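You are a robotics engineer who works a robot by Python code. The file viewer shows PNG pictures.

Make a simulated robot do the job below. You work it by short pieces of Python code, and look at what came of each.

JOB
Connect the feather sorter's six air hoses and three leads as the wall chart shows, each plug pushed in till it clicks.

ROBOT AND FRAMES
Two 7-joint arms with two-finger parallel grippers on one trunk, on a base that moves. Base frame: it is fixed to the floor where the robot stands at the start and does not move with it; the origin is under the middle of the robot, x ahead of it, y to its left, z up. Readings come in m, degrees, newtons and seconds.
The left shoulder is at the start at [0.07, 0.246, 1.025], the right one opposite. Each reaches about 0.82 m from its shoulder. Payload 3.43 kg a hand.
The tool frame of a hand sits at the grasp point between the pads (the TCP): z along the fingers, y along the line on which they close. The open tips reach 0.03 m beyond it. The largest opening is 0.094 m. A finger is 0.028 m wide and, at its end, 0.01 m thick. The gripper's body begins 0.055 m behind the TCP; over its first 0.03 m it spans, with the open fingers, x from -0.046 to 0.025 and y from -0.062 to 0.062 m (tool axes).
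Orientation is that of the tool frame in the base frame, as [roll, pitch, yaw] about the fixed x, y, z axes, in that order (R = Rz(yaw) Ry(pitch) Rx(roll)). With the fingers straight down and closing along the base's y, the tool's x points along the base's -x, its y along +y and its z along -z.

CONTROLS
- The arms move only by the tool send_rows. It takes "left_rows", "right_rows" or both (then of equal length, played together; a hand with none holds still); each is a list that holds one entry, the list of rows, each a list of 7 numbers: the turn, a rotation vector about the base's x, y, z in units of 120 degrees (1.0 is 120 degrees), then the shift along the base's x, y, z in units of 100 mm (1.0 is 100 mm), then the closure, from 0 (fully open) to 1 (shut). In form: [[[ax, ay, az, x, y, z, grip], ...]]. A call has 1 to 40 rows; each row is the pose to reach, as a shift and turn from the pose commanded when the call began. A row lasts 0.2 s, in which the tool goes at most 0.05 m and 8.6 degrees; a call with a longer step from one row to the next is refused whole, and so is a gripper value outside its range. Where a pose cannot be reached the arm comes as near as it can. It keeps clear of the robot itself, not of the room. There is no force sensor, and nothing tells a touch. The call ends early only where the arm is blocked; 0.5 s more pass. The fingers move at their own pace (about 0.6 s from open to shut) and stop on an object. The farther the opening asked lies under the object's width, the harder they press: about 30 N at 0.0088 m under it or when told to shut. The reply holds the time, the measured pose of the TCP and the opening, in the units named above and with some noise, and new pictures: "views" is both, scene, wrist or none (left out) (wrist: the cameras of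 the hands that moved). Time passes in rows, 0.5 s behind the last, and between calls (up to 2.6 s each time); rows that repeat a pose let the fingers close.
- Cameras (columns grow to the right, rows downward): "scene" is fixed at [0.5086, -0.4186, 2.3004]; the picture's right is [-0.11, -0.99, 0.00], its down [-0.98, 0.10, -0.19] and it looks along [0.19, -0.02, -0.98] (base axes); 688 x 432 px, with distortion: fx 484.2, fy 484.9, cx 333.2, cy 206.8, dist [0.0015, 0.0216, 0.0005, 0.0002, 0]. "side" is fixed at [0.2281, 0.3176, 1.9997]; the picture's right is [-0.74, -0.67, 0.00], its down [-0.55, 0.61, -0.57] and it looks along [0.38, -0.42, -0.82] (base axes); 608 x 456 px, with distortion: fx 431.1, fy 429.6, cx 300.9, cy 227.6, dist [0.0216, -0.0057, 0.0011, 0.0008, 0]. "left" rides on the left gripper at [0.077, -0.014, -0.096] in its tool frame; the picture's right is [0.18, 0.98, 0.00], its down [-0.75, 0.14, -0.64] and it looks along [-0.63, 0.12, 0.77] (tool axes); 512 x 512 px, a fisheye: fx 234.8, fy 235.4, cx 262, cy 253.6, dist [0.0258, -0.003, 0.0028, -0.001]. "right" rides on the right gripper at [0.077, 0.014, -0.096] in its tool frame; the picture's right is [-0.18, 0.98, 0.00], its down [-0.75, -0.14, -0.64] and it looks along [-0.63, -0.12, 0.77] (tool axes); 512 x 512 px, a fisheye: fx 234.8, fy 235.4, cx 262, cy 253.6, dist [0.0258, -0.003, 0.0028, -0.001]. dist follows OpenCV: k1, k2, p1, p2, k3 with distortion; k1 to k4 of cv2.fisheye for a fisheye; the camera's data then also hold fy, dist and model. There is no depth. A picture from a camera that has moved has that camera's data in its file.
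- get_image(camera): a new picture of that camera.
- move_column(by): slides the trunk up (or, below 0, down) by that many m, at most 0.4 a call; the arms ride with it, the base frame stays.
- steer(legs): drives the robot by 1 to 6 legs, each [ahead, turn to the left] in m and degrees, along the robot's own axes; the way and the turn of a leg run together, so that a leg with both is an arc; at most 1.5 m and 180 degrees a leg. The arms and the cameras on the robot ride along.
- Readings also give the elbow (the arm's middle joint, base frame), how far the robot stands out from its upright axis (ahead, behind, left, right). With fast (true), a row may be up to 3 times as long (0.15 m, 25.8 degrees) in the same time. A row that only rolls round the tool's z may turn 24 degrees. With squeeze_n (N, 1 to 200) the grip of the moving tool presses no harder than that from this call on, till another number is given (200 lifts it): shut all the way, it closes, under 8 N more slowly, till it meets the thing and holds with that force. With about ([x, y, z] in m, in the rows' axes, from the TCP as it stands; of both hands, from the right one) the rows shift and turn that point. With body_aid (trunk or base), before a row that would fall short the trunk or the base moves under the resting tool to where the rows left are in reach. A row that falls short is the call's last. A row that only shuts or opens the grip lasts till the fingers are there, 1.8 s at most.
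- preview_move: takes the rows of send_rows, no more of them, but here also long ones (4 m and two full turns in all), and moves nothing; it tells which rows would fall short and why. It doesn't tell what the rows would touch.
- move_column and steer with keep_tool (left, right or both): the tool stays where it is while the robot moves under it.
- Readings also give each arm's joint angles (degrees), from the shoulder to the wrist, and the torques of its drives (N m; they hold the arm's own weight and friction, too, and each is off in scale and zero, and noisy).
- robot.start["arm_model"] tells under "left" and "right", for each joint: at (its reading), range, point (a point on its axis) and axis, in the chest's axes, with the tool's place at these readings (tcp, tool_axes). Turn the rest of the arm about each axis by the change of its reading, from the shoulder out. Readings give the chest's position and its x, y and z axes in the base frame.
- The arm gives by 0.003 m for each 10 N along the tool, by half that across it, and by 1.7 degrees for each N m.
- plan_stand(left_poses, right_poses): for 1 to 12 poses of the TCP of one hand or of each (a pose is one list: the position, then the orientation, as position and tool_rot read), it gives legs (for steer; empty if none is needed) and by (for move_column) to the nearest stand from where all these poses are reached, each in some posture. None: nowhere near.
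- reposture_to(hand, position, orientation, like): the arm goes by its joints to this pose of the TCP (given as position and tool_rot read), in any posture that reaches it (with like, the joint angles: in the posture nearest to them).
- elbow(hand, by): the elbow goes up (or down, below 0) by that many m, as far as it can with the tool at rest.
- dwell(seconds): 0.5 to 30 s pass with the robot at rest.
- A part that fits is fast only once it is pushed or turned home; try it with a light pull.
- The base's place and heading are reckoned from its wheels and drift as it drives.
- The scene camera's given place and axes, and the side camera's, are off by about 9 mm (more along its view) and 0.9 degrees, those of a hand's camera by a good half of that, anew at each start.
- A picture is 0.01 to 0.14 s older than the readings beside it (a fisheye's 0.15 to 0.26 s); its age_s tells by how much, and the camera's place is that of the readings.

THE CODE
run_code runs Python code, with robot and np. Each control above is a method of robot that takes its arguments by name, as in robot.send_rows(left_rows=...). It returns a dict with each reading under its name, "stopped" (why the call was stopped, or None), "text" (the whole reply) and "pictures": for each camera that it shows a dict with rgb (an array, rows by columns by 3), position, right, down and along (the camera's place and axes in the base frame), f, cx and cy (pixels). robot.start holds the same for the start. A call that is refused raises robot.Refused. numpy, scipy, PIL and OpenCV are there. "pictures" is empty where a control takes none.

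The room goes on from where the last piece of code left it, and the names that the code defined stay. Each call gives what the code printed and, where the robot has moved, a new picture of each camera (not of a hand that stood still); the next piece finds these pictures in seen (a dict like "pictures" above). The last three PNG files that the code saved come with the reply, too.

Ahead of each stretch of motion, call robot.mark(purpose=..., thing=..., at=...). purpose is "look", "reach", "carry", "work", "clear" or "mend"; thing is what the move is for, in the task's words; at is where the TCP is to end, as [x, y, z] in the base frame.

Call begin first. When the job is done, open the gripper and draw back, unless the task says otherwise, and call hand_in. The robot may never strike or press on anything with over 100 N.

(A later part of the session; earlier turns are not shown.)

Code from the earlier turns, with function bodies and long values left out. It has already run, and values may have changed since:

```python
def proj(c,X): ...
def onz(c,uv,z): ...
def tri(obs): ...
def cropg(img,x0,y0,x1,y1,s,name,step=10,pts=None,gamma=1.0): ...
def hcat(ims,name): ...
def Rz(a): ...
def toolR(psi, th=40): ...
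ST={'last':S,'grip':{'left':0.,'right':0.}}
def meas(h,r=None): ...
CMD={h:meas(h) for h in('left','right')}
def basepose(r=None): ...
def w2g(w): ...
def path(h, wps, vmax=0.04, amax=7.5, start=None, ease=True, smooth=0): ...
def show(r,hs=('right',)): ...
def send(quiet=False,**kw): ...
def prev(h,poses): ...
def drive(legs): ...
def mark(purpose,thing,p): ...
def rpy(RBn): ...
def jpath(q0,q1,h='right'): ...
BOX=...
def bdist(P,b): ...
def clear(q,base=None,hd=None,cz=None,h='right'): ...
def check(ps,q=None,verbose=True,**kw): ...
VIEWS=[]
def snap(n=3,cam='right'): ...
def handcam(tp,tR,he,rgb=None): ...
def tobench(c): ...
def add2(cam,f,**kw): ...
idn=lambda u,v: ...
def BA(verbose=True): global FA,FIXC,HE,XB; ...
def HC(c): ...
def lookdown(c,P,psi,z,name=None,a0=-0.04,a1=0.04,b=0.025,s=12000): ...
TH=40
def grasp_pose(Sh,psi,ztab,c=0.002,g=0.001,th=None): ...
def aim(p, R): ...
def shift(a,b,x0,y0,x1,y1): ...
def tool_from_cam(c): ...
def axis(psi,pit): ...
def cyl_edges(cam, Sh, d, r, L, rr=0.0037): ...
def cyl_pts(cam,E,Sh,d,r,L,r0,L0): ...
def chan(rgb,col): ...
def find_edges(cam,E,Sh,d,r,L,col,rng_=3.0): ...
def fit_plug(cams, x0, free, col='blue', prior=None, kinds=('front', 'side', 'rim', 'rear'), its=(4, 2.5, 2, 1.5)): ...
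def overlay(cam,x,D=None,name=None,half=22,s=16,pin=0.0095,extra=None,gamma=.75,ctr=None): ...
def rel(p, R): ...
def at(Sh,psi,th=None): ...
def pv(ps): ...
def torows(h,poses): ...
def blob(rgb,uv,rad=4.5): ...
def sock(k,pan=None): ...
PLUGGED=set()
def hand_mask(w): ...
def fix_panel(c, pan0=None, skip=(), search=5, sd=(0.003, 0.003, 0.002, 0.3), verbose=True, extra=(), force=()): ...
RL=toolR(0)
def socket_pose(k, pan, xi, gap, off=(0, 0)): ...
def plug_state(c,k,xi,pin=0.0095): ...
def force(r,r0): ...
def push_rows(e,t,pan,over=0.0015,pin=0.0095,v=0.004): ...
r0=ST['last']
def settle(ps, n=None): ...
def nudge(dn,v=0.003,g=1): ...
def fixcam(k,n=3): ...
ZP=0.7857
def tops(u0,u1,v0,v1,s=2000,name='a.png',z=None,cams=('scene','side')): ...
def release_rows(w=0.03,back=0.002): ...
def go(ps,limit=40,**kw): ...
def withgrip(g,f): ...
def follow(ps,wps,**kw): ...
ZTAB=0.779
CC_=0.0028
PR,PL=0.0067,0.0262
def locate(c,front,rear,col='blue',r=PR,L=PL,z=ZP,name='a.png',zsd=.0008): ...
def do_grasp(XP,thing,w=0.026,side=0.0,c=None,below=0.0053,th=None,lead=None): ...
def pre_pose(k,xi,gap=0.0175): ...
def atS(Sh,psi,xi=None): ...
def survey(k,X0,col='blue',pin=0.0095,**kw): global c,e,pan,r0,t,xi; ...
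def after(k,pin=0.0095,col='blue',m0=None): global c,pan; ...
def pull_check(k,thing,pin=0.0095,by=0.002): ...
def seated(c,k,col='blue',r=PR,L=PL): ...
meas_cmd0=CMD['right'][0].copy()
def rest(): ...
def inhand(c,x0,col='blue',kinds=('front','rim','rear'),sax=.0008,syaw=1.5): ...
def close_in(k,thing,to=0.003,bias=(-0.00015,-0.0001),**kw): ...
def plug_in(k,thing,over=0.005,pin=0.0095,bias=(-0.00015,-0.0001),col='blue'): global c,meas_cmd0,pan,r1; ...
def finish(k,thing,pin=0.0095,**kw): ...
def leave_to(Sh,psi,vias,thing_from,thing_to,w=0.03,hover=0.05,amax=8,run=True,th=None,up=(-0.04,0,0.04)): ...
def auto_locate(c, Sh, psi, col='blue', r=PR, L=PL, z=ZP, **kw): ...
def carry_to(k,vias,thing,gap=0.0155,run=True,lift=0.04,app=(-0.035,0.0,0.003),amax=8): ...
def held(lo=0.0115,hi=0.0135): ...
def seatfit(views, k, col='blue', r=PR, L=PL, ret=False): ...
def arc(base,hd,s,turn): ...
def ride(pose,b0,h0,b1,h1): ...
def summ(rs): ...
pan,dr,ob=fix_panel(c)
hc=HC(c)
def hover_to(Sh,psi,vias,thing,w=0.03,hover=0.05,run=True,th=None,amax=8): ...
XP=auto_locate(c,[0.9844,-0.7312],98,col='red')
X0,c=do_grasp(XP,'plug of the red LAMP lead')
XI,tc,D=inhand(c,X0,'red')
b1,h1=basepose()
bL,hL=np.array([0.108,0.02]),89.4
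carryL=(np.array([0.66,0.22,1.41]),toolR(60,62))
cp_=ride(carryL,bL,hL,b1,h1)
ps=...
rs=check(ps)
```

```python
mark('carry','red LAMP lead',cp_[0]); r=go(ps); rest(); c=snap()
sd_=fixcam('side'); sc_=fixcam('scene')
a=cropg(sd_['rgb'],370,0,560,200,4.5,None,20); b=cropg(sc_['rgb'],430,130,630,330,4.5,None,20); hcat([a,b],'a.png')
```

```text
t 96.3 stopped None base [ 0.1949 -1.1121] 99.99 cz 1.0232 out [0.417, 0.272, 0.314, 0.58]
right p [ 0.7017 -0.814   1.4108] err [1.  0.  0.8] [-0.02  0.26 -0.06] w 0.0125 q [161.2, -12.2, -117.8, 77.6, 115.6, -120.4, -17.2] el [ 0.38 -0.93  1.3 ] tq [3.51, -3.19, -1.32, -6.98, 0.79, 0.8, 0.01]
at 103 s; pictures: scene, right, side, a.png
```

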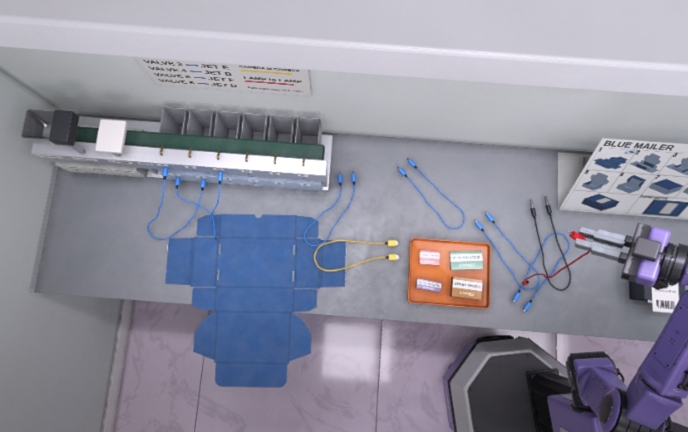

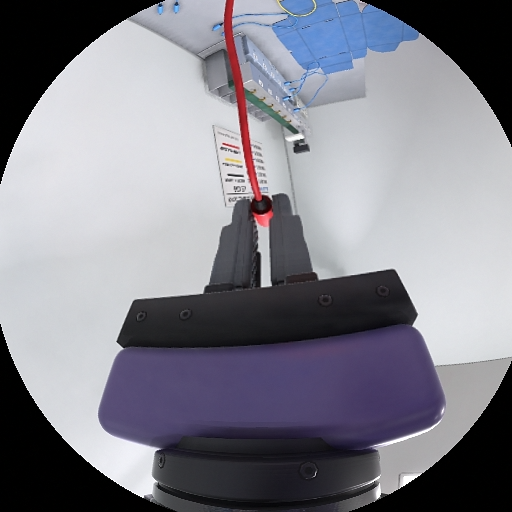

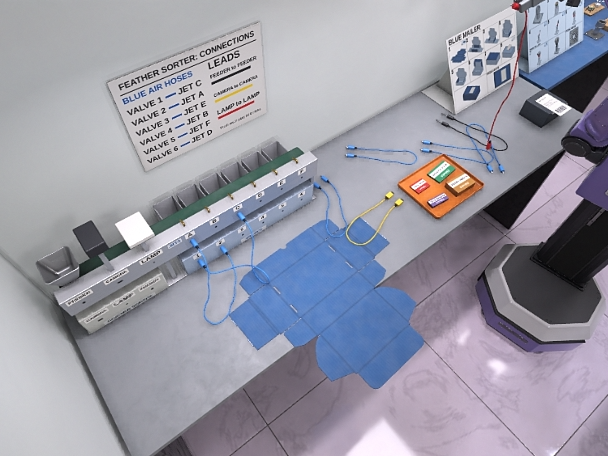

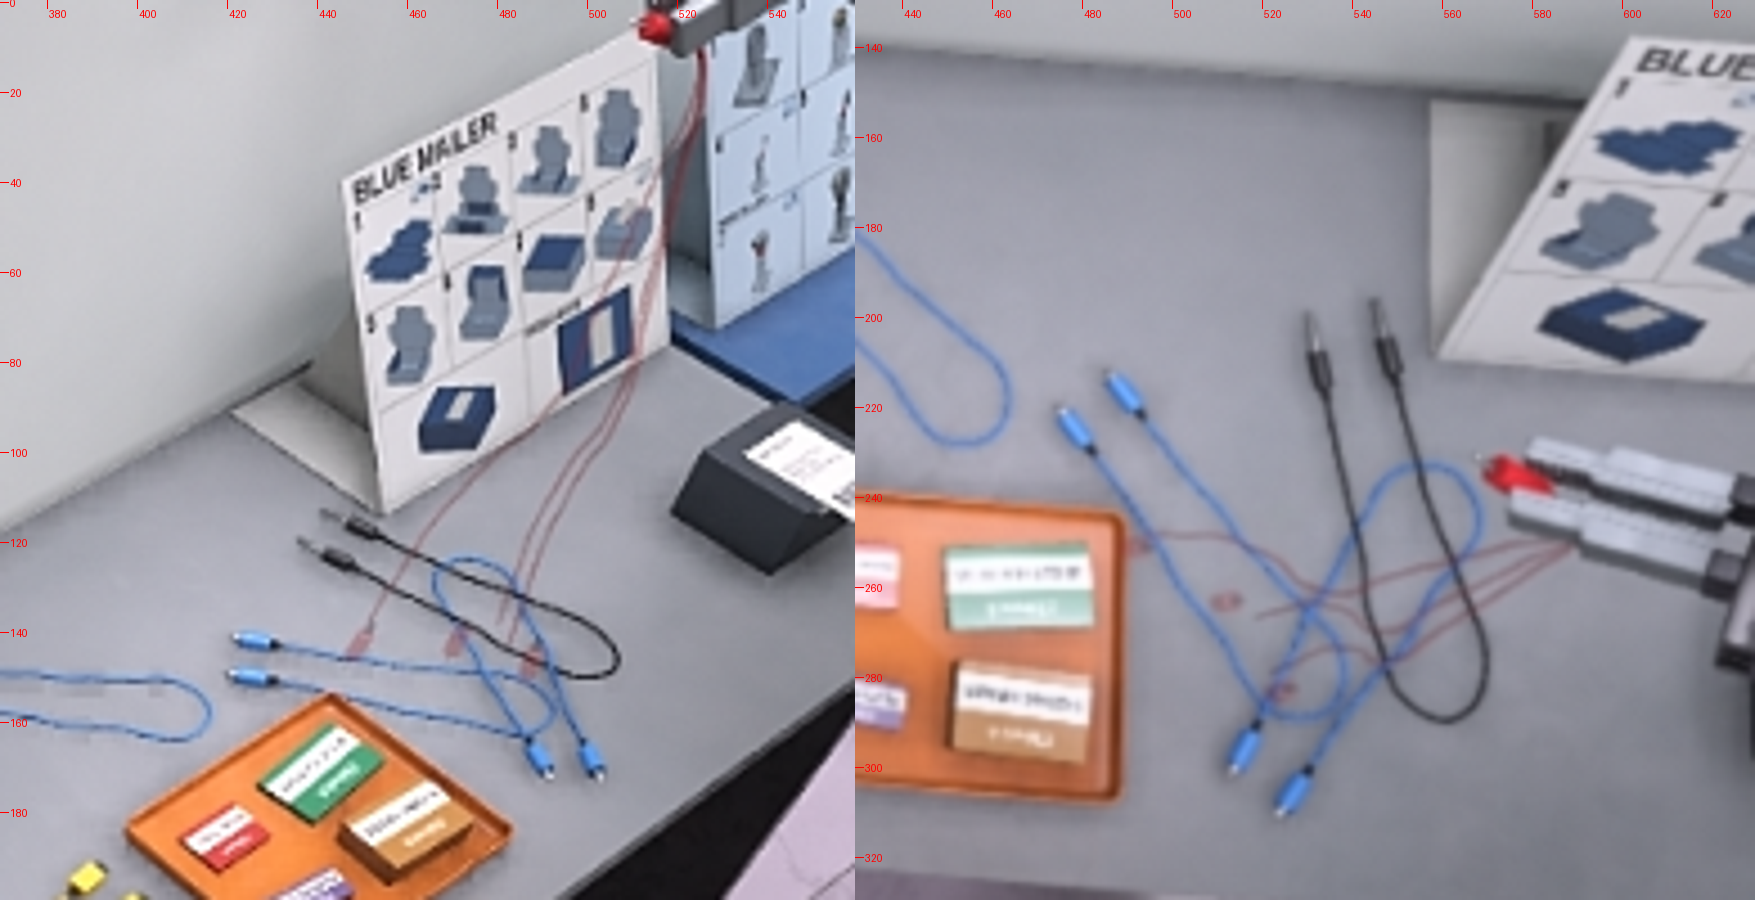

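```python
print(tri([(FIXC['side'],(489,146)),(FIXC['scene'],(526,283))]))
print('box top',tri([(FIXC['side'],(461,185.5)),(FIXC['scene'],(466,287))]))
a=cropg(sd_['rgb'],500,0,540,25,22,None,5); b=cropg(sc_['rgb'],560,220,600,250,22,None,5); hcat([a,b],'a.png')
p,R=meas('right'); 
for k in('side','scene'):
    print(k,proj(FIXC[k],[p+R@[-.014,-.0115,.03],p+R@[-.014,.0115,.03],p+R@RL.T@[.030,0,-.025],p+R@RL.T@[.033,0,-.025],p+R@RL.T@[.030,0,-.018],p+R@RL.T@[.044,0,-.025]]).round(1).tolist())
```

```text
(array([ 0.6518, -0.8889,  0.8751]), [array([0.2, 0. ]), array([-0.1, -0.2])])
box top (array([ 0.6267, -0.742 ,  0.7854]), [array([-1.2, -0.3]), array([0.6, 1.3])])
side [[518.1, -1.9], [523.4, 2.6], [517.7, 4.6], [516.9, 4.3], [519.6, 1.9], [514.2, 3.4]]
scene [[584.4, 230.6], [580.6, 241.9], [577.6, 236.0], [576.5, 235.4], [580.7, 236.1], [572.3, 232.9]]
at 103 s; pictures: a.png
```

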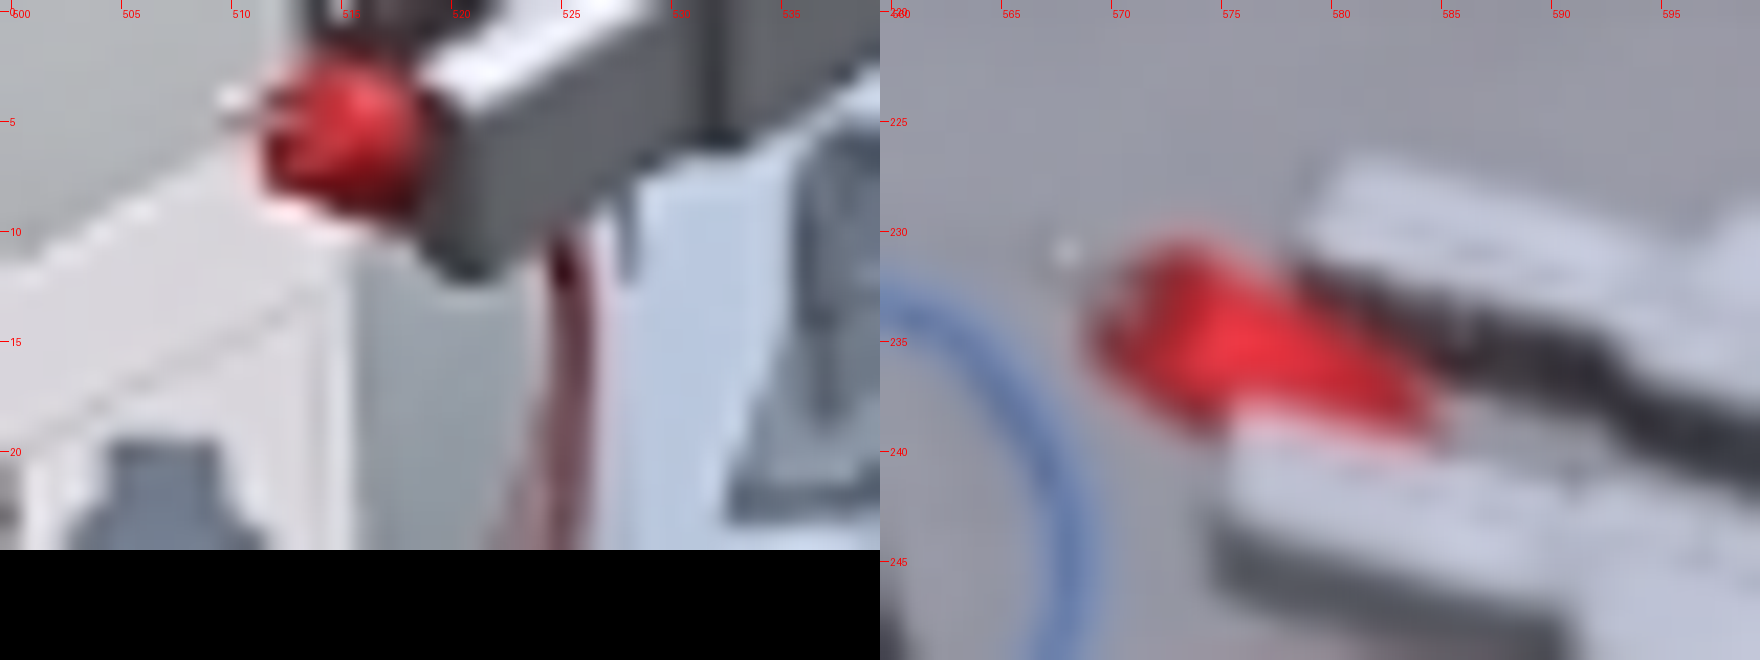

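```python
X0[0]=0.032; X0[5]=0.0069
def plan_arc(bt,ht=None):
    b,h=basepose(); d=np.array(bt)-b; hv=np.array([np.cos(np.radians(h)),np.sin(np.radians(h))]); fw=d@hv; lt=hv[0]*d[1]-hv[1]*d[0]
    a=np.arctan(lt/fw); s=np.sign(fw)*np.linalg.norm(d)*(a/np.sin(a) if abs(a)>1e-6 else 1); print('arc',round(s,3),round(2*np.degrees(a),1),'->',arc(b,h,s,2*np.degrees(a))); return [[float(s),float(2*np.degrees(a))]]
legs=plan_arc([0.103,-0.06])
mark('carry','red LAMP lead',[0.66,0.14,1.41]); r=drive(legs)
def freeplug(col):
    o=[]
    for k in('side','scene'):
        p=robot.get_image(camera=k)['pictures'][k]; o.append(p['rgb'])
    return o
```

```text
arc 1.057 -10.0 -> (array([ 0.103, -0.06 ]), np.float64(89.98953480243036))
t 109.0 stopped None base [ 0.103  -0.0681] 89.79 cz 1.0239 out [0.417, 0.272, 0.315, 0.58]
right p [0.6521 0.1373 1.4105] err [0. 0. 0.] [0. 0. 0.] w 0.0125 q [161.2, -12.2, -117.8, 77.7, 115.6, -120.4, -17.2] el [0.31 0.08 1.3 ] tq [3.88, -3.45, -1.81, -6.64, 0.8, 0.82, -0.03]
at 110 s; pictures: scene, right, left, side
```

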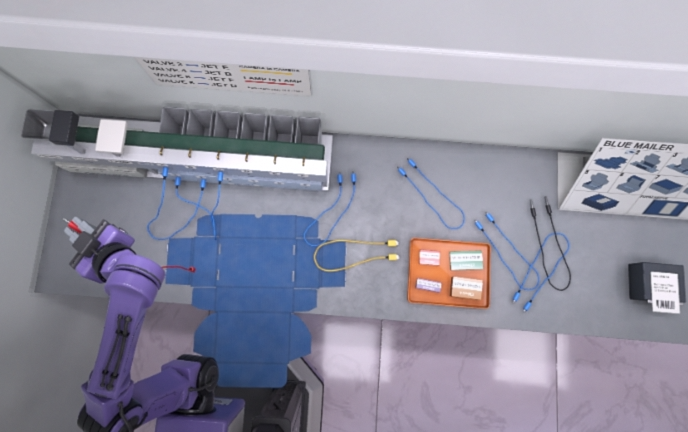

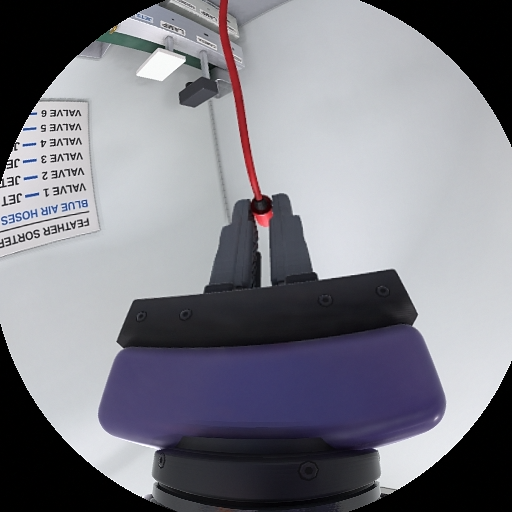

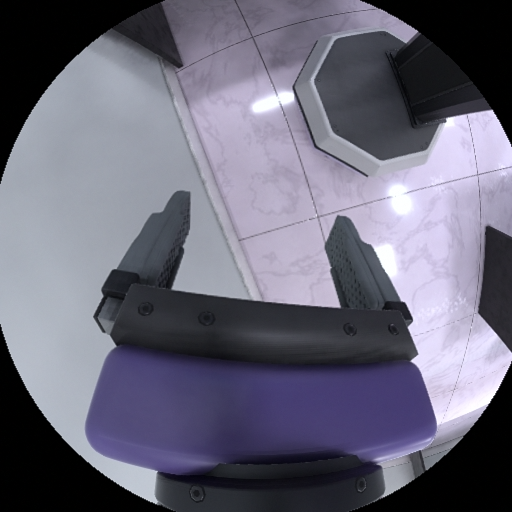

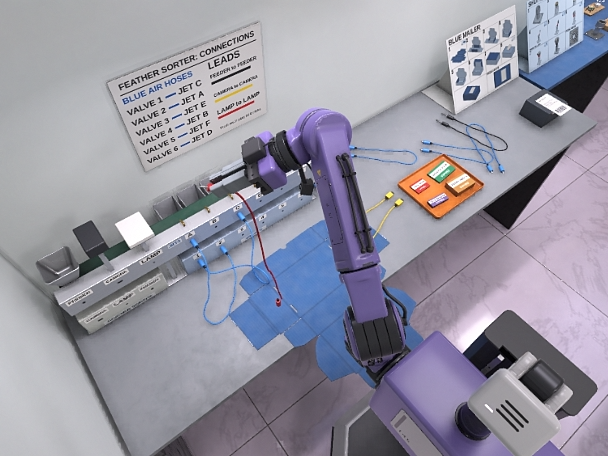

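```python
XI=X0.copy(); XI[2]=-0.0253; XI[3]=0; XI[4]=0
def lay_to(k,vias,thing,gap=0.055,run=True,app=(-0.04,0,0.025),dz=0.004,vmax=0.04):
    pt,Rt_=pre_pose(k,XI,gap); pt=pt+[0,0,dz]
    wps=[(np.array(P,float),toolR(a,th),1) for P,a,th in vias]+[(pt+app,Rt_,1),(pt,Rt_,1,0.025)]
    ps=path('right',wps,smooth=1.5,amax=7.5,vmax=vmax); rs=check(follow(ps,[(pt+[gap,0,0],Rt_,1)])); summ(rs)
    if prev('right',follow(ps,[(pt+[gap,0,0],Rt_,1)])[:40]) and run:
        mark('carry',thing,pre_pose(k,XI,0)[0]); r=go(ps,quiet=True)
        if r['stopped']: return False
        rest(); show(ST['last']); return True
ok=lay_to('lLAMP',[([0.655,0.16,1.29],55,52),([0.69,0.37,1.05],30,40)],'red lead plug to the lower LAMP socket')
if ok: survey('lLAMP',X0,'red',0.014,search=13,sd=(.008,.008,.002,.6))
```

```text
sim ok True end q [  78.   14. -104.   56.  113.  -71.   45.] el [0.45 0.27 0.97] clear 0.032 ('hand', 'sorter')
    min [  76.  -20. -121.   56.  113. -120.  -29.] max [ 158.   14. -104.  113.  125.  -71.   45.]
preview 21 every row is in reach
t 119.0 stopped None base [ 0.103  -0.0685] 89.79 cz 1.0267 out [0.547, 0.272, 0.315, 0.742]
right p [0.8175 0.4167 0.8581] err [ 1.1 -1.9 -0.5] [-0.   -0.2   0.36] w 0.0125 q [81.0, 0.9, -97.3, 72.2, 105.3, -65.9, 39.2] el [0.38 0.29 0.98] tq [17.17, 1.77, -8.64, 1.6, -0.1, 0.53, -0.04]
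pan [ 0.9052  0.17    0.829  -0.4971] dr [-0.03 -0.  ] {'lFEEDER': (0.0, 0.0), 'lCAMERA': (0.0, -0.0)}
in hand [ 36.72  -0.4  -26.96] yaw 0.81 pitch 2.08 rms 0.26
lLAMP shoulder [-53.08   5.95   2.24] tip [-39.1    6.29   2.79] yaw/pitch [1.4  2.28]
at 119 s; pictures: scene, right, side, a.png
```

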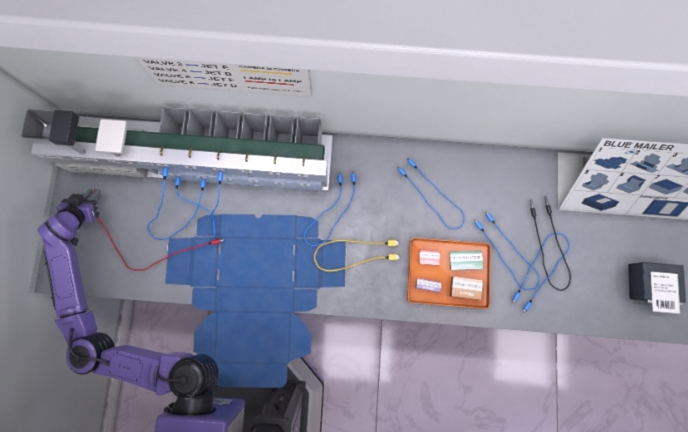

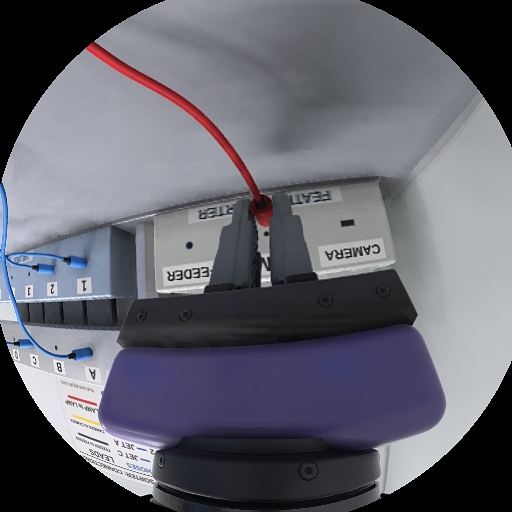

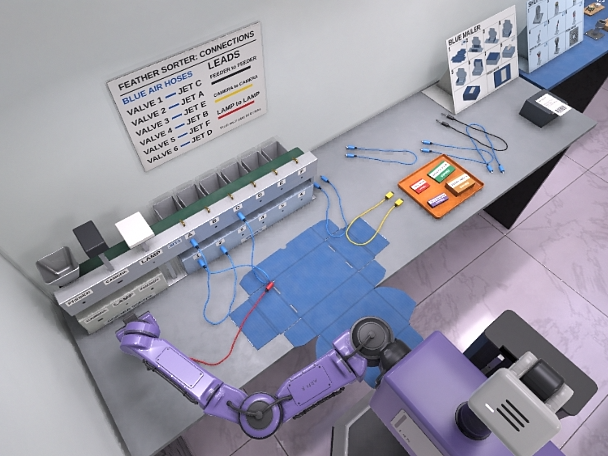

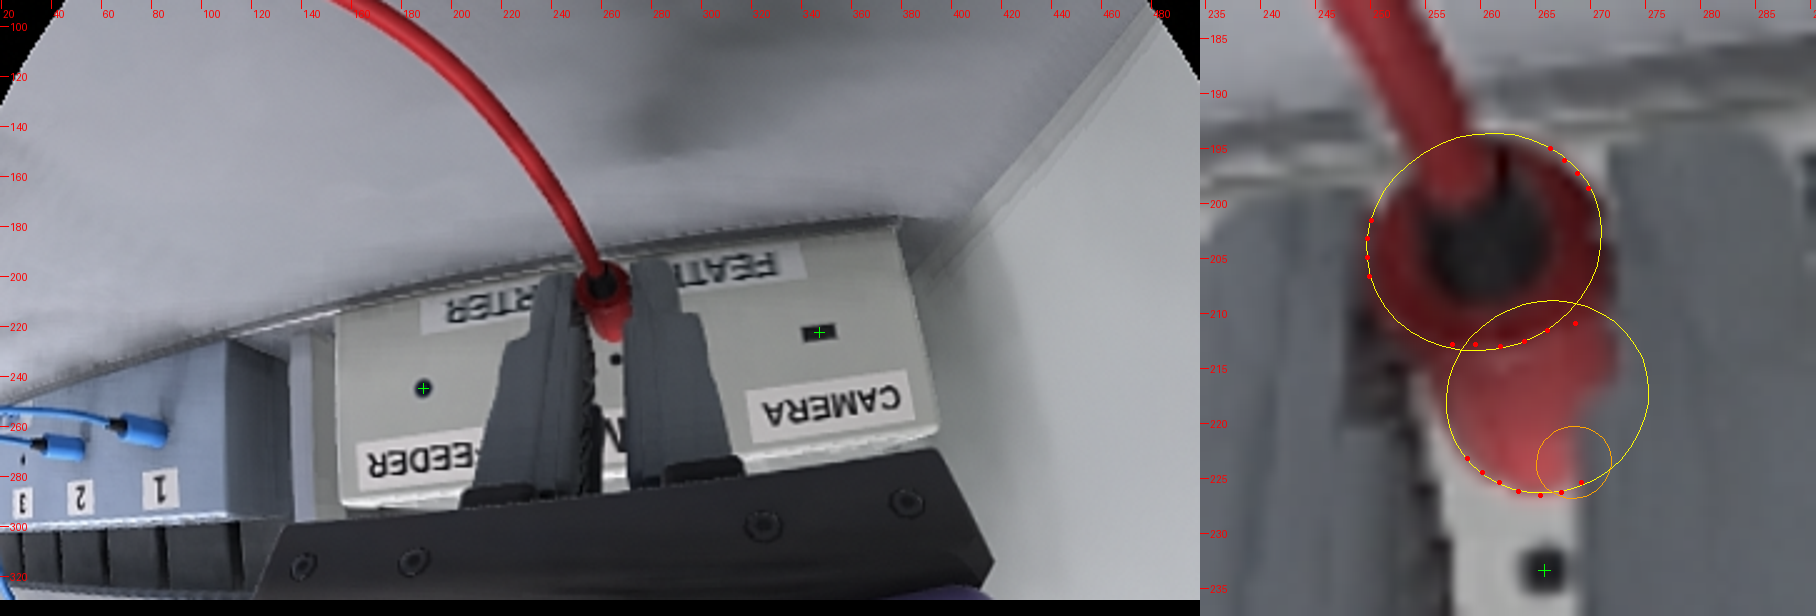

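```python
def inhand(c,x0,col='blue',kinds=('front','rim','rear'),syaw=1.5,**kw):
    tc=handcam(np.zeros(3),RL,HE,c['rgb'])
    x,rms,D=fit_plug([tc],x0,[1,2,3,4,5],col,kinds=kinds,prior=lambda y:[y[3]/syaw,(y[5]-x0[5])/.0001],its=(2.5,2,1.5))
    print('in hand',(x[:3]*1e3).round(2),'yaw',x[3].round(2),'pitch',x[4].round(2),'r',round(x[5]*1e3,2),'rms',round(rms,2)); return x,tc,D
X0[5]=0.0067; X0[0]=0.0318
for v in VIEWS[-3:]: xi,tc,D=inhand(v,X0,'red')
pan,dr,ob=fix_panel(c,pan,force=('lLAMP',),sd=(.008,.008,.002,.6)); e,t,d=plug_state(c,'lLAMP',xi,.014)
hc=handcam(c['tp'],c['tRc'],HE,c['rgb'])
ims=[]
for k in('V1','V2','A','C'):
    x_=np.r_[sock(k,pan),pan[3],0,PR,PL]; ims.append(overlay(hc,x_,None,half=15,s=15))
hcat(ims,'a.png')
```

```text
in hand [ 31.8   -0.22 -25.61] yaw -0.37 pitch -0.0 r 6.96 rms 0.19
in hand [ 31.8   -0.31 -25.27] yaw -0.51 pitch 0.1 r 6.66 rms 0.13
in hand [ 31.8   -0.05 -25.16] yaw 0.57 pitch 1.57 r 6.58 rms 0.13
pan [ 0.904   0.1703  0.829  -0.8342] dr [0.05 0.  ] {'B': (0.0, -0.0), 'V3': (-0.0, 0.0), 'lFEEDER': (0.1, -0.0), 'lLAMP': (-0.9, 0.0), 'lCAMERA': (0.1, -0.0)}
lLAMP shoulder [-58.24   5.63   4.09] tip [-44.25   6.     4.52] yaw/pitch [1.49 1.77]
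at 119 s; pictures: a.png
```

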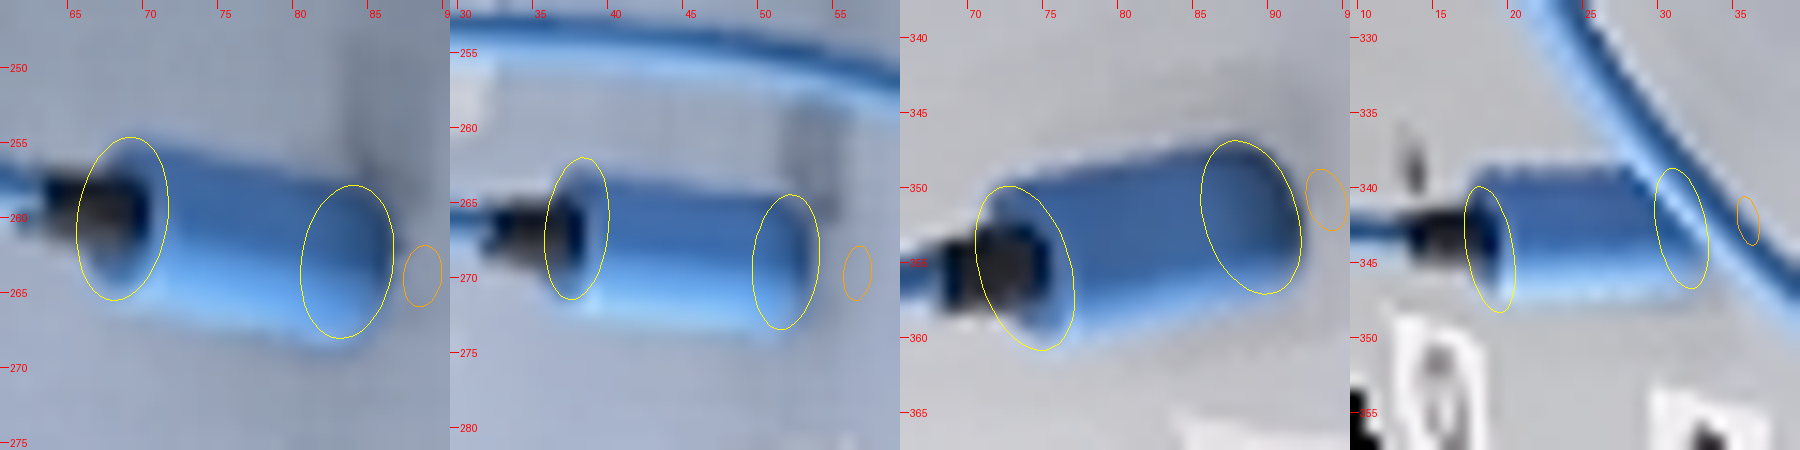

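```python
pan,dr,ob=fix_panel(c,pan,sd=(.008,.008,.002,.6)); PAN=pan.copy()
def approach(k,thing,pin,col,tipgap=0.005,**kw):
    global XI
    XI=xi.copy(); pt,Rt_=socket_pose(k,pan,xi,pin+tipgap); pc=pt+(CMD['right'][0]-c['tp']); Rc=Rt_@c['tRc'].T@CMD['right'][1]
    n=Rz(pan[3])[:,0]
    ps=path('right',[(pc-n*0.012,Rc,1,0.016),(pc,Rc,1,0.008)],ease=False)
    mark('carry',thing,pt); r=send(right=ps,quiet=True); rest(); show(ST['last']); survey(k,X0,col,pin,**kw)
xi[3]=0.2; xi[4]=1.0
approach('lLAMP','red lead plug to the lower LAMP socket',0.014,'red')
```

```text
pan [ 0.904   0.1703  0.829  -0.8401] dr [0.05 0.  ] {'B': (0.0, -0.0), 'V3': (-0.0, 0.0), 'lFEEDER': (0.1, -0.0), 'lLAMP': (-0.9, 0.0), 'lCAMERA': (0.1, -0.0)}
t 120.9 stopped None base [ 0.103  -0.0685] 89.79 cz 1.0268 out [0.543, 0.272, 0.316, 0.782]
right p [0.857  0.4112 0.8542] err [ 1.  -1.8 -1. ] [-0.03 -0.29  0.23] w 0.0125 q [81.4, 10.0, -96.9, 62.0, 104.9, -66.7, 41.9] el [0.43 0.28 0.99] tq [16.73, 1.6, -8.13, 1.81, -0.12, 0.49, -0.02]
pan [ 0.9027  0.171   0.8291 -0.9096] dr [0.03 0.02] {'B': (0.0, 0.0), 'lFEEDER': (-0.0, -0.0), 'lCAMERA': (0.0, 0.0)}
in hand [ 31.8   -0.04 -25.27] yaw 0.1 pitch 0.16 r 6.72 rms 0.31
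lLAMP shoulder [-18.1   -0.69  -0.66] tip [-4.1  -0.73 -0.85] yaw/pitch [-0.16 -0.76]
at 121 s; pictures: scene, right, side, a.png
```

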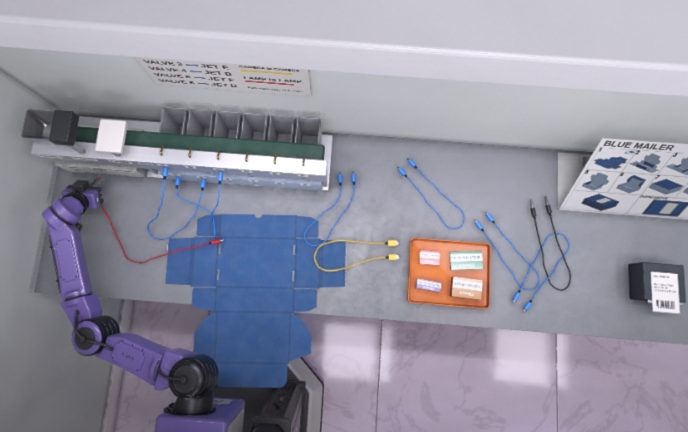

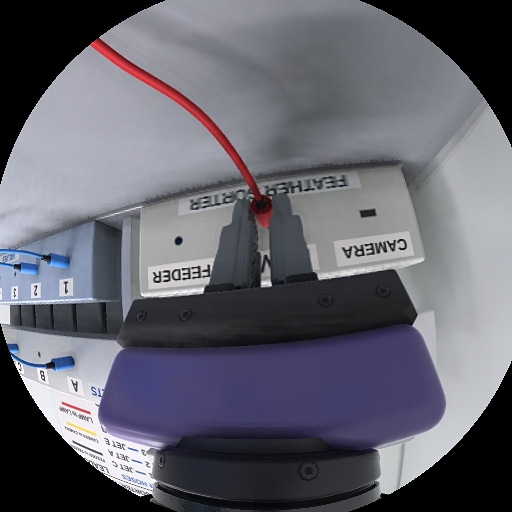

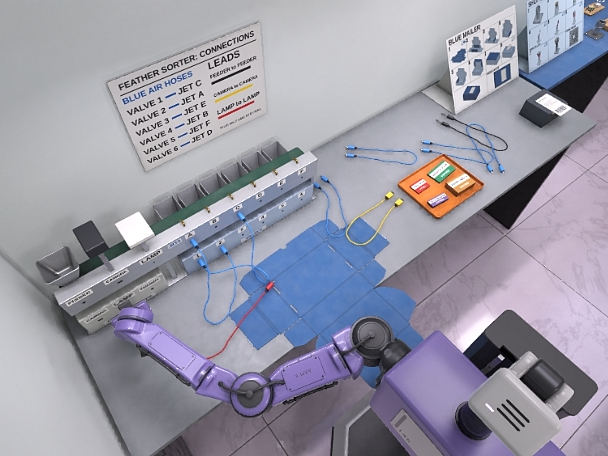

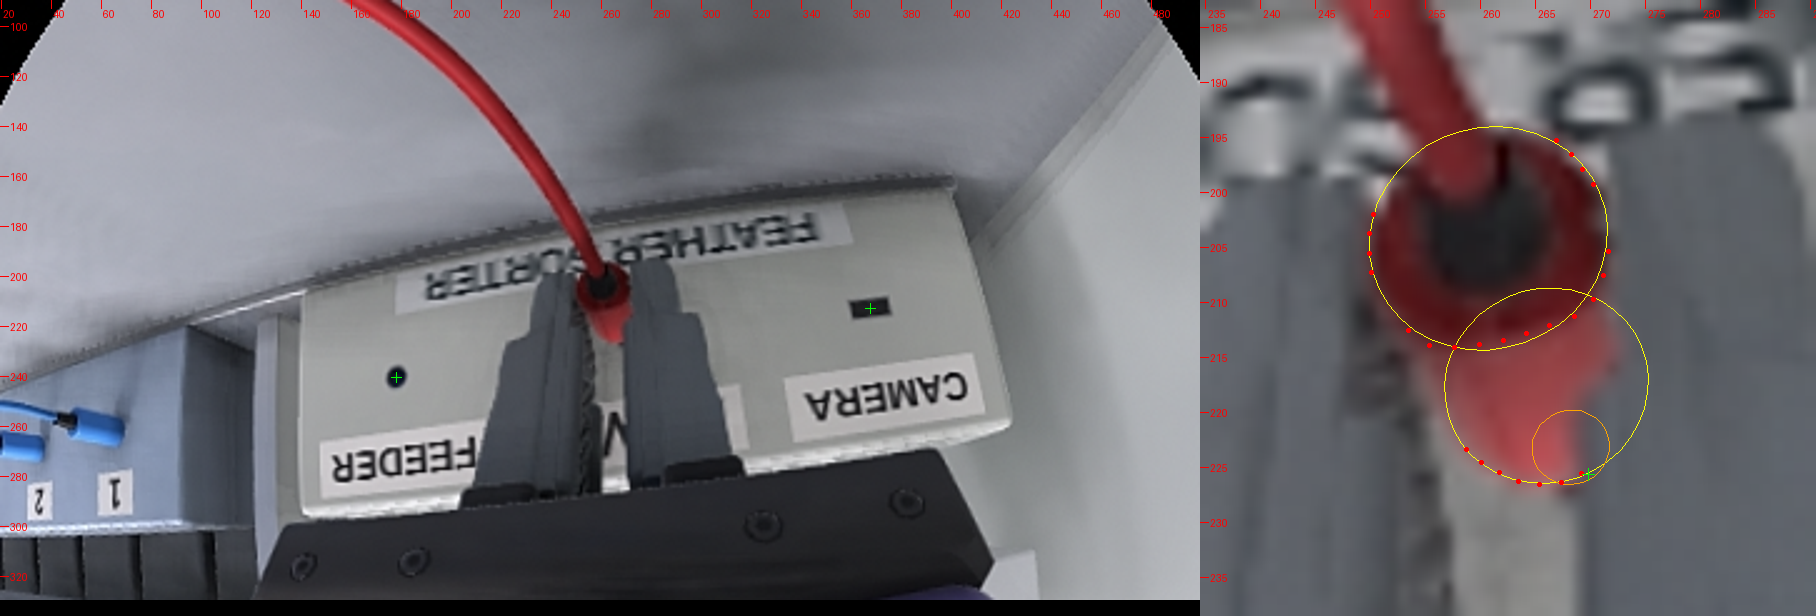

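```python
def enter(k,thing,pin,depth=0.004,bias=(0,0)):
    # line up and put the first few mm of the pin in; tell whether it slid
    global e,t
    Rp=Rz(pan[3]); p0,R0=CMD['right']; n=Rp[:,0]; lat=Rp@np.array([0,bias[0]-t[1],bias[1]-t[2]]); m0=meas('right')[0]
    a=p0+lat+n*max(-t[0]-0.002,0); adv=-t[0]+depth; b=p0+lat+n*adv
    mark('work','push '+thing+' in',b); r=send(right=path('right',[(a,R0,1,0.003),(b,R0,1,0.003)],ease=False))
    went=(meas('right')[0]-m0)@n; print('  asked',round(adv*1e3,1),'went',round(went*1e3,1),'F',force(r,r0).round(1))
    e=np.array([e[0]+adv,*bias]); t=np.array([t[0]+adv,*bias]); return went>adv-0.0025 and not r['stopped']
def plug_in(k,thing,over=0.005,pin=0.0095,bias=(0,0),col='blue'):
    global pan,c,r1
    Rp=Rz(pan[3]); p0,R0=CMD['right']; n=Rp[:,0]; lat=Rp@np.array([0,bias[0]-t[1],bias[1]-t[2]])
    a=p0+lat+n*max(-t[0]-0.002,0); b=p0+lat+n*(-e[0]+over)
    ps=path('right',([(a,R0,1,0.003)] if t[0]<0 else [])+[(b,R0,1,0.004)],ease=False)
    mark('work','push '+thing+' home',b)
    r1=send(right=ps)
    if r1['stopped']: return after(k,pin,col)
    rest(); return after(k,pin,col)
_survey=survey
def survey(*a,**kw):
    global meas_cmd0
    meas_cmd0=CMD['right'][0].copy(); return _survey(*a,**kw)
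meas_cmd0=CMD['right'][0].copy(); t[2]=-0.00065
if enter('lLAMP','the red plug in the lower LAMP socket',0.014): finish('lLAMP','the red plug in the lower LAMP socket',pin=0.014)
x2,tc,D=inhand(c,X0,'red'); plug_state(c,'lLAMP',x2,.014); print(((c['tp']+c['tRc']@[-.014,0,.03]-sock('lLAMP',pan))@Rz(pan[3])*1e3).round(2))
tops(0.5,0.95,-0.15,0.56,s=1300)
```

```text
t 121.9 stopped None base [ 0.103  -0.0685] 89.79 cz 1.0268 out [0.544, 0.272, 0.316, 0.79]
right p [0.8649 0.4108 0.8561] err [ 0.7 -2.9  0.3] [-0.18 -0.09  0.01] w 0.0125 q [81.8, 12.0, -96.9, 59.2, 104.2, -67.0, 43.0] el [0.44 0.28 0.99] tq [17.43, 2.2, -8.87, 1.52, -0.05, 0.96, -0.05]
  asked 8.1 went 7.8 F [3.4 1.9 0.8]
t 123.3 stopped None base [ 0.103  -0.0686] 89.79 cz 1.0266 out [0.544, 0.272, 0.317, 0.801]
right p [0.8755 0.4128 0.8563] err [-3.7 -0.6  0.5] [-0.16  0.51  0.21] w 0.0125 q [82.5, 15.4, -96.4, 54.5, 103.2, -67.5, 44.5] el [0.45 0.27 0.99] tq [18.97, 4.4, -10.44, 1.89, -0.23, 2.52, -0.13]
  F [11.3  5.   2.4] cmd-read along 4.4
lLAMP shoulder [0.64 0.16 0.18] tip [14.63  0.09 -0.19] yaw/pitch [-0.29 -1.51]
t 124.5 stopped None base [ 0.103  -0.0685] 89.79 cz 1.0277 out [0.544, 0.272, 0.314, 0.801]
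right p [0.8755 0.4125 0.8558] err [ 2.7 -1.  -0. ] [ 0.21 -0.3   0.12] w 0.0125 q [81.4, 14.4, -97.8, 56.3, 105.3, -67.3, 43.7] el [0.45 0.27 0.99] tq [17.08, 0.38, -7.07, 1.87, -0.11, -0.21, -0.01]
  F [-5.8 -2.2  0.5] cmd-read along -1.7
lLAMP shoulder [0.73 0.12 0.1 ] tip [14.73  0.08 -0.09] yaw/pitch [-0.16 -0.77]
HELD
in hand [ 31.8  -0.1 -25.3] yaw -0.13 pitch 0.04 r 6.75 rms 0.26
lLAMP shoulder [0.73 0.07 0.07] tip [14.72 -0.03 -0.15] yaw/pitch [-0.39 -0.89]
[-0.88  0.16 11.41]
at 124 s; pictures: scene, right, side, a.png
```

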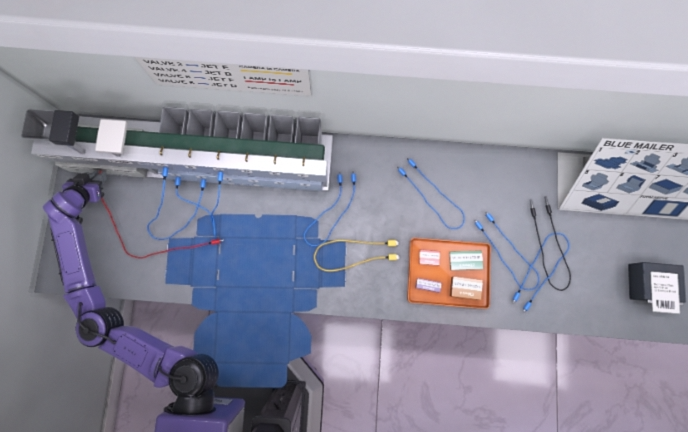

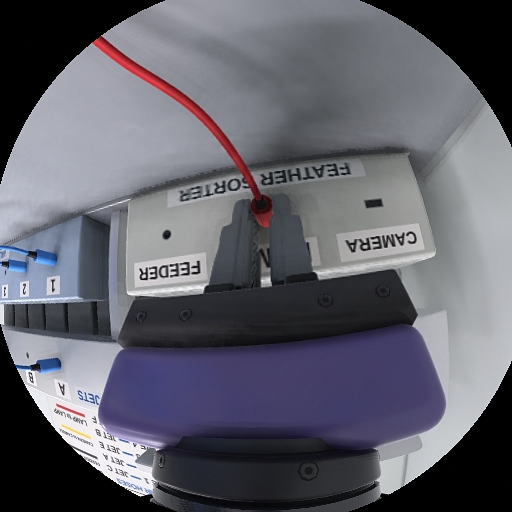

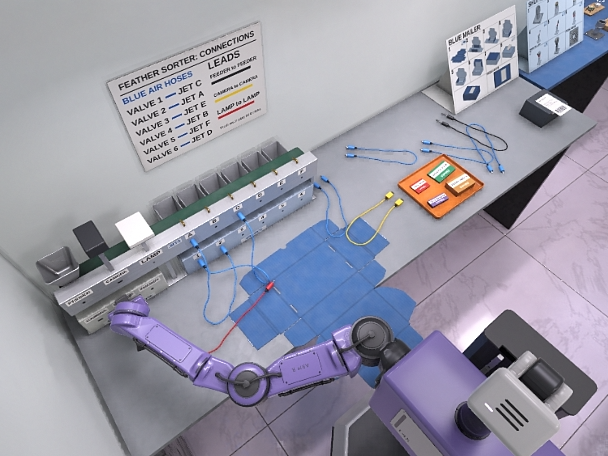

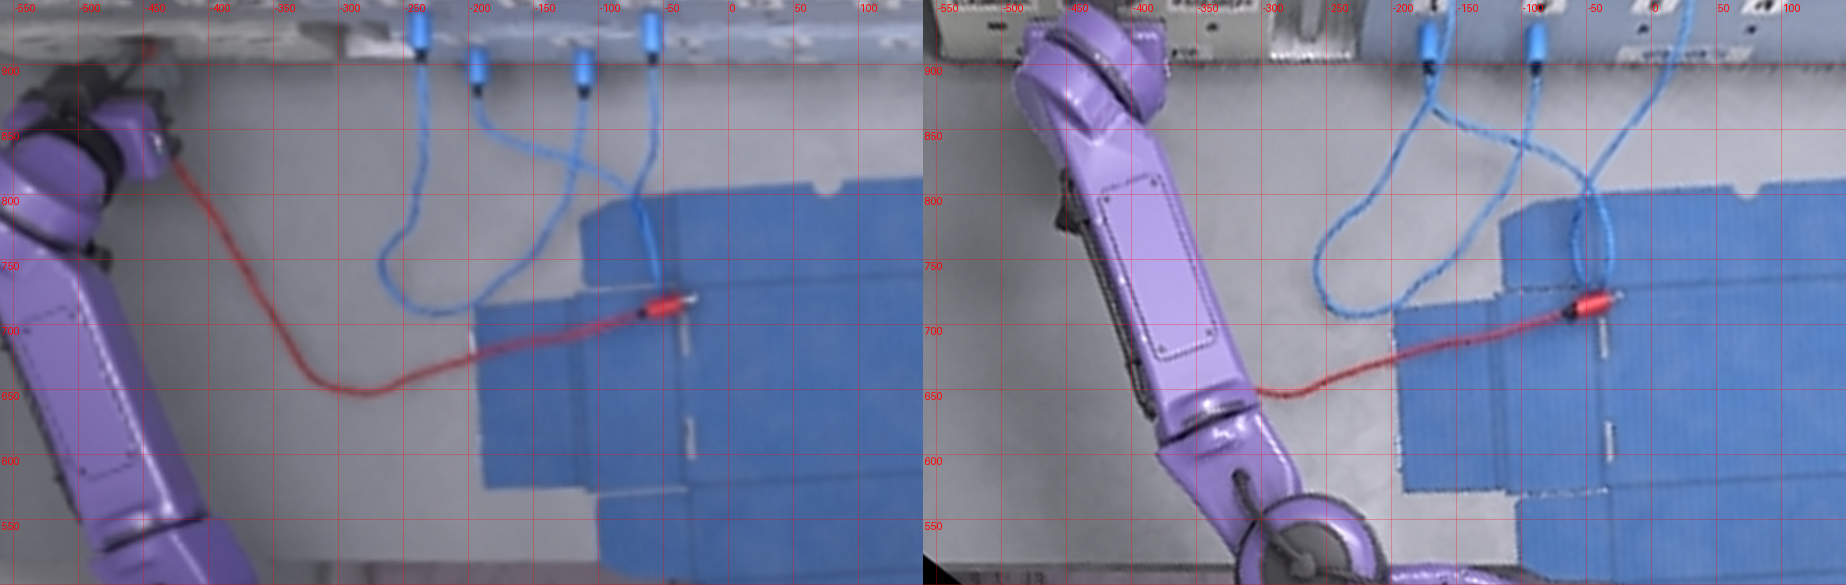

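```python
PLUGGED.add('lLAMP'); PAN=np.array([0.9032,0.171,0.8291,-0.87])
def toread(P):
    # true bench frame (as at the first stand) -> frame of the present readings
    P0=np.array([0.9024,0.1782,0]); P=np.r_[P[:2],0.]; return (Rz(PAN[3]+0.28)@(P-P0)+[PAN[0],PAN[1],0])[:2]
tops(0.66,0.80,-0.02,0.13,s=6000,z=ZP+.002)
Sh=toread([0.718,0.036]); print(Sh)
leave_to(Sh,-77,[([0.76,0.28,0.95],-40)],'','',run=False)
```

```text
[0.7173 0.0307]
sim ok True end q [ 79.  -3. -93. 117.  92. -87.  82.] el [0.37 0.29 0.97] clear 0.026 ('hand', 'sorter')
preview 18 every row is in reach
at 124 s; pictures: scene, side, a.png
```

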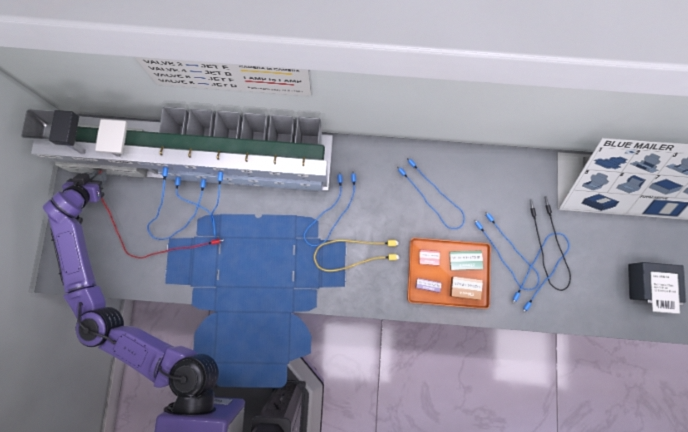

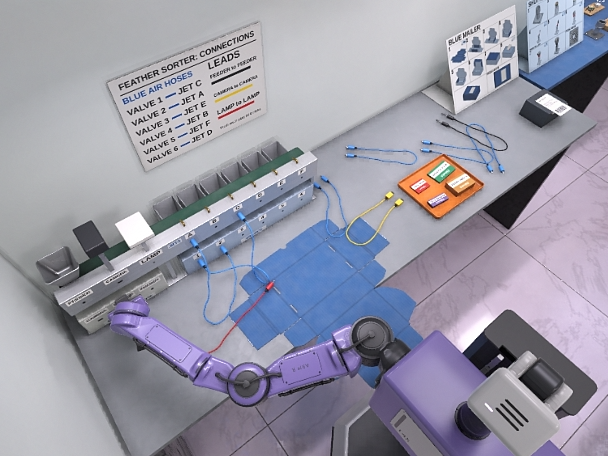

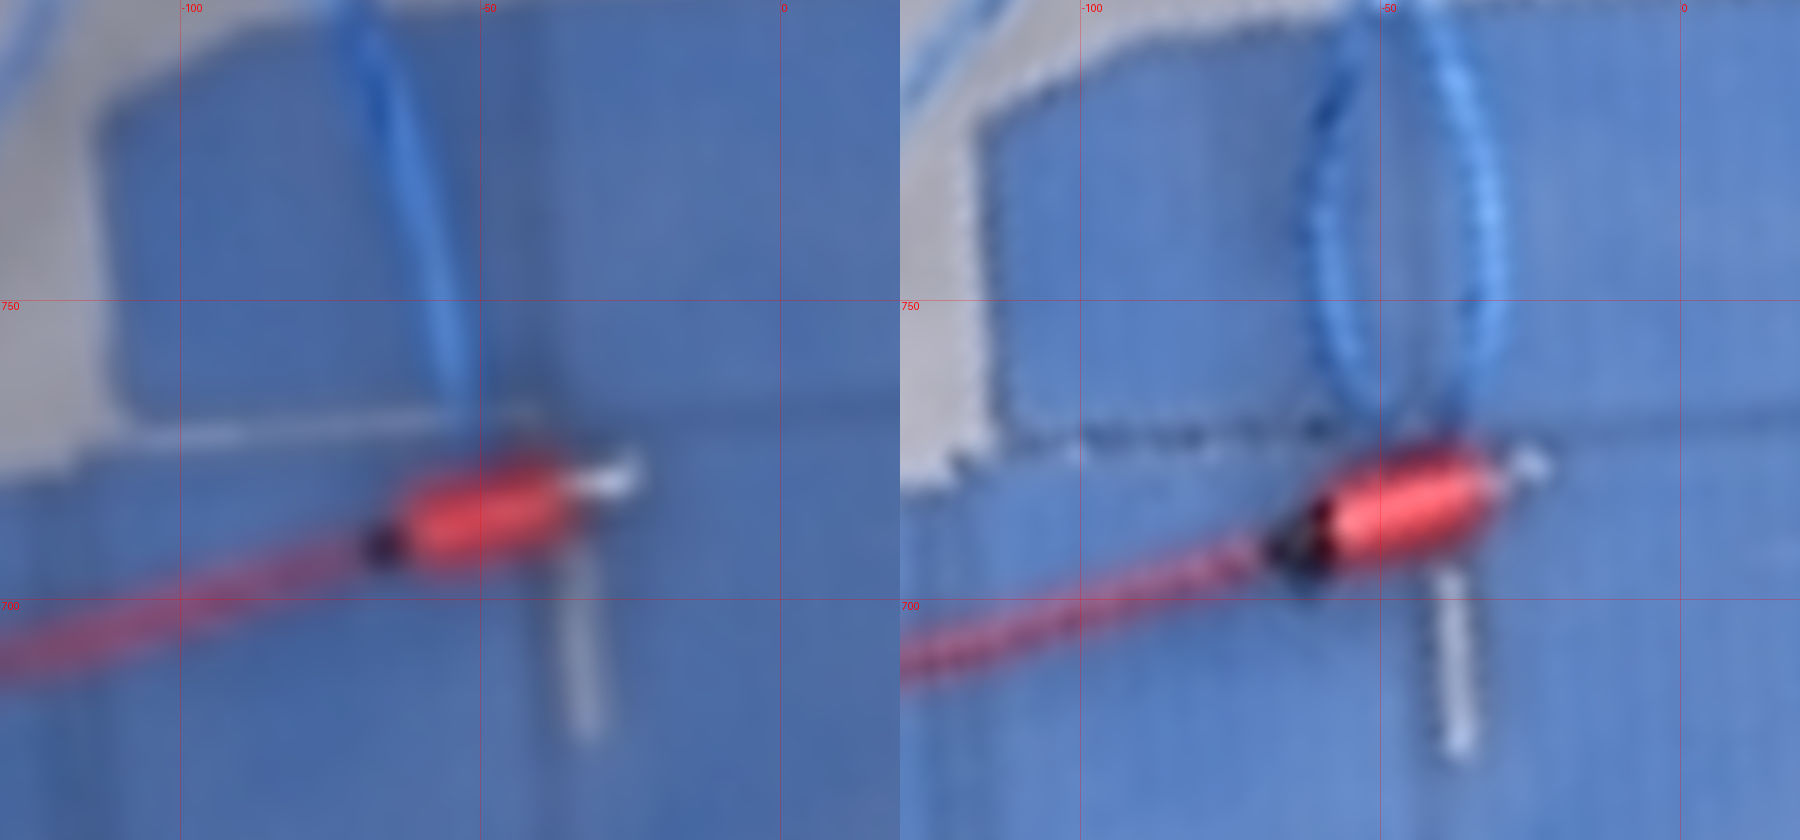

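```python
Sh=toread([0.718,0.035])
c=leave_to(Sh,-77,[([0.75,0.28,0.96],-40)],'red plug in the lower LAMP socket','second plug of the red lead',w=0.022,hover=0.065)
XP=auto_locate(c,Sh,-77,col='red',z=ZP+.0025,zsd=.0012)
```

```text
sim ok True end q [ 80.  -3. -94. 117.  91. -88.  82.] el [0.37 0.29 0.98] clear 0.026 ('hand', 'sorter')
preview 18 every row is in reach
t 129.4 stopped None base [ 0.103  -0.0685] 89.79 cz 1.0257 out [0.426, 0.272, 0.315, 0.651]
right p [0.7107 0.0584 0.8777] err [ 0.8 -3.3  0.7] [ 0.02 -0.07  0.26] w 0.0225 q [80.4, -2.2, -94.8, 117.3, 90.3, -87.7, 80.3] el [0.37 0.29 0.98] tq [11.06, 1.26, -8.44, 0.93, -0.42, 0.14, 0.0]
plug [  0.7159   0.0272   0.7881 -73.8673   0.4957   0.0067   0.0262] rms 0.32 | free size [-72.9167   3.7617   0.0069   0.0246]
at 129 s; pictures: scene, right, side, b.png, a.png
```

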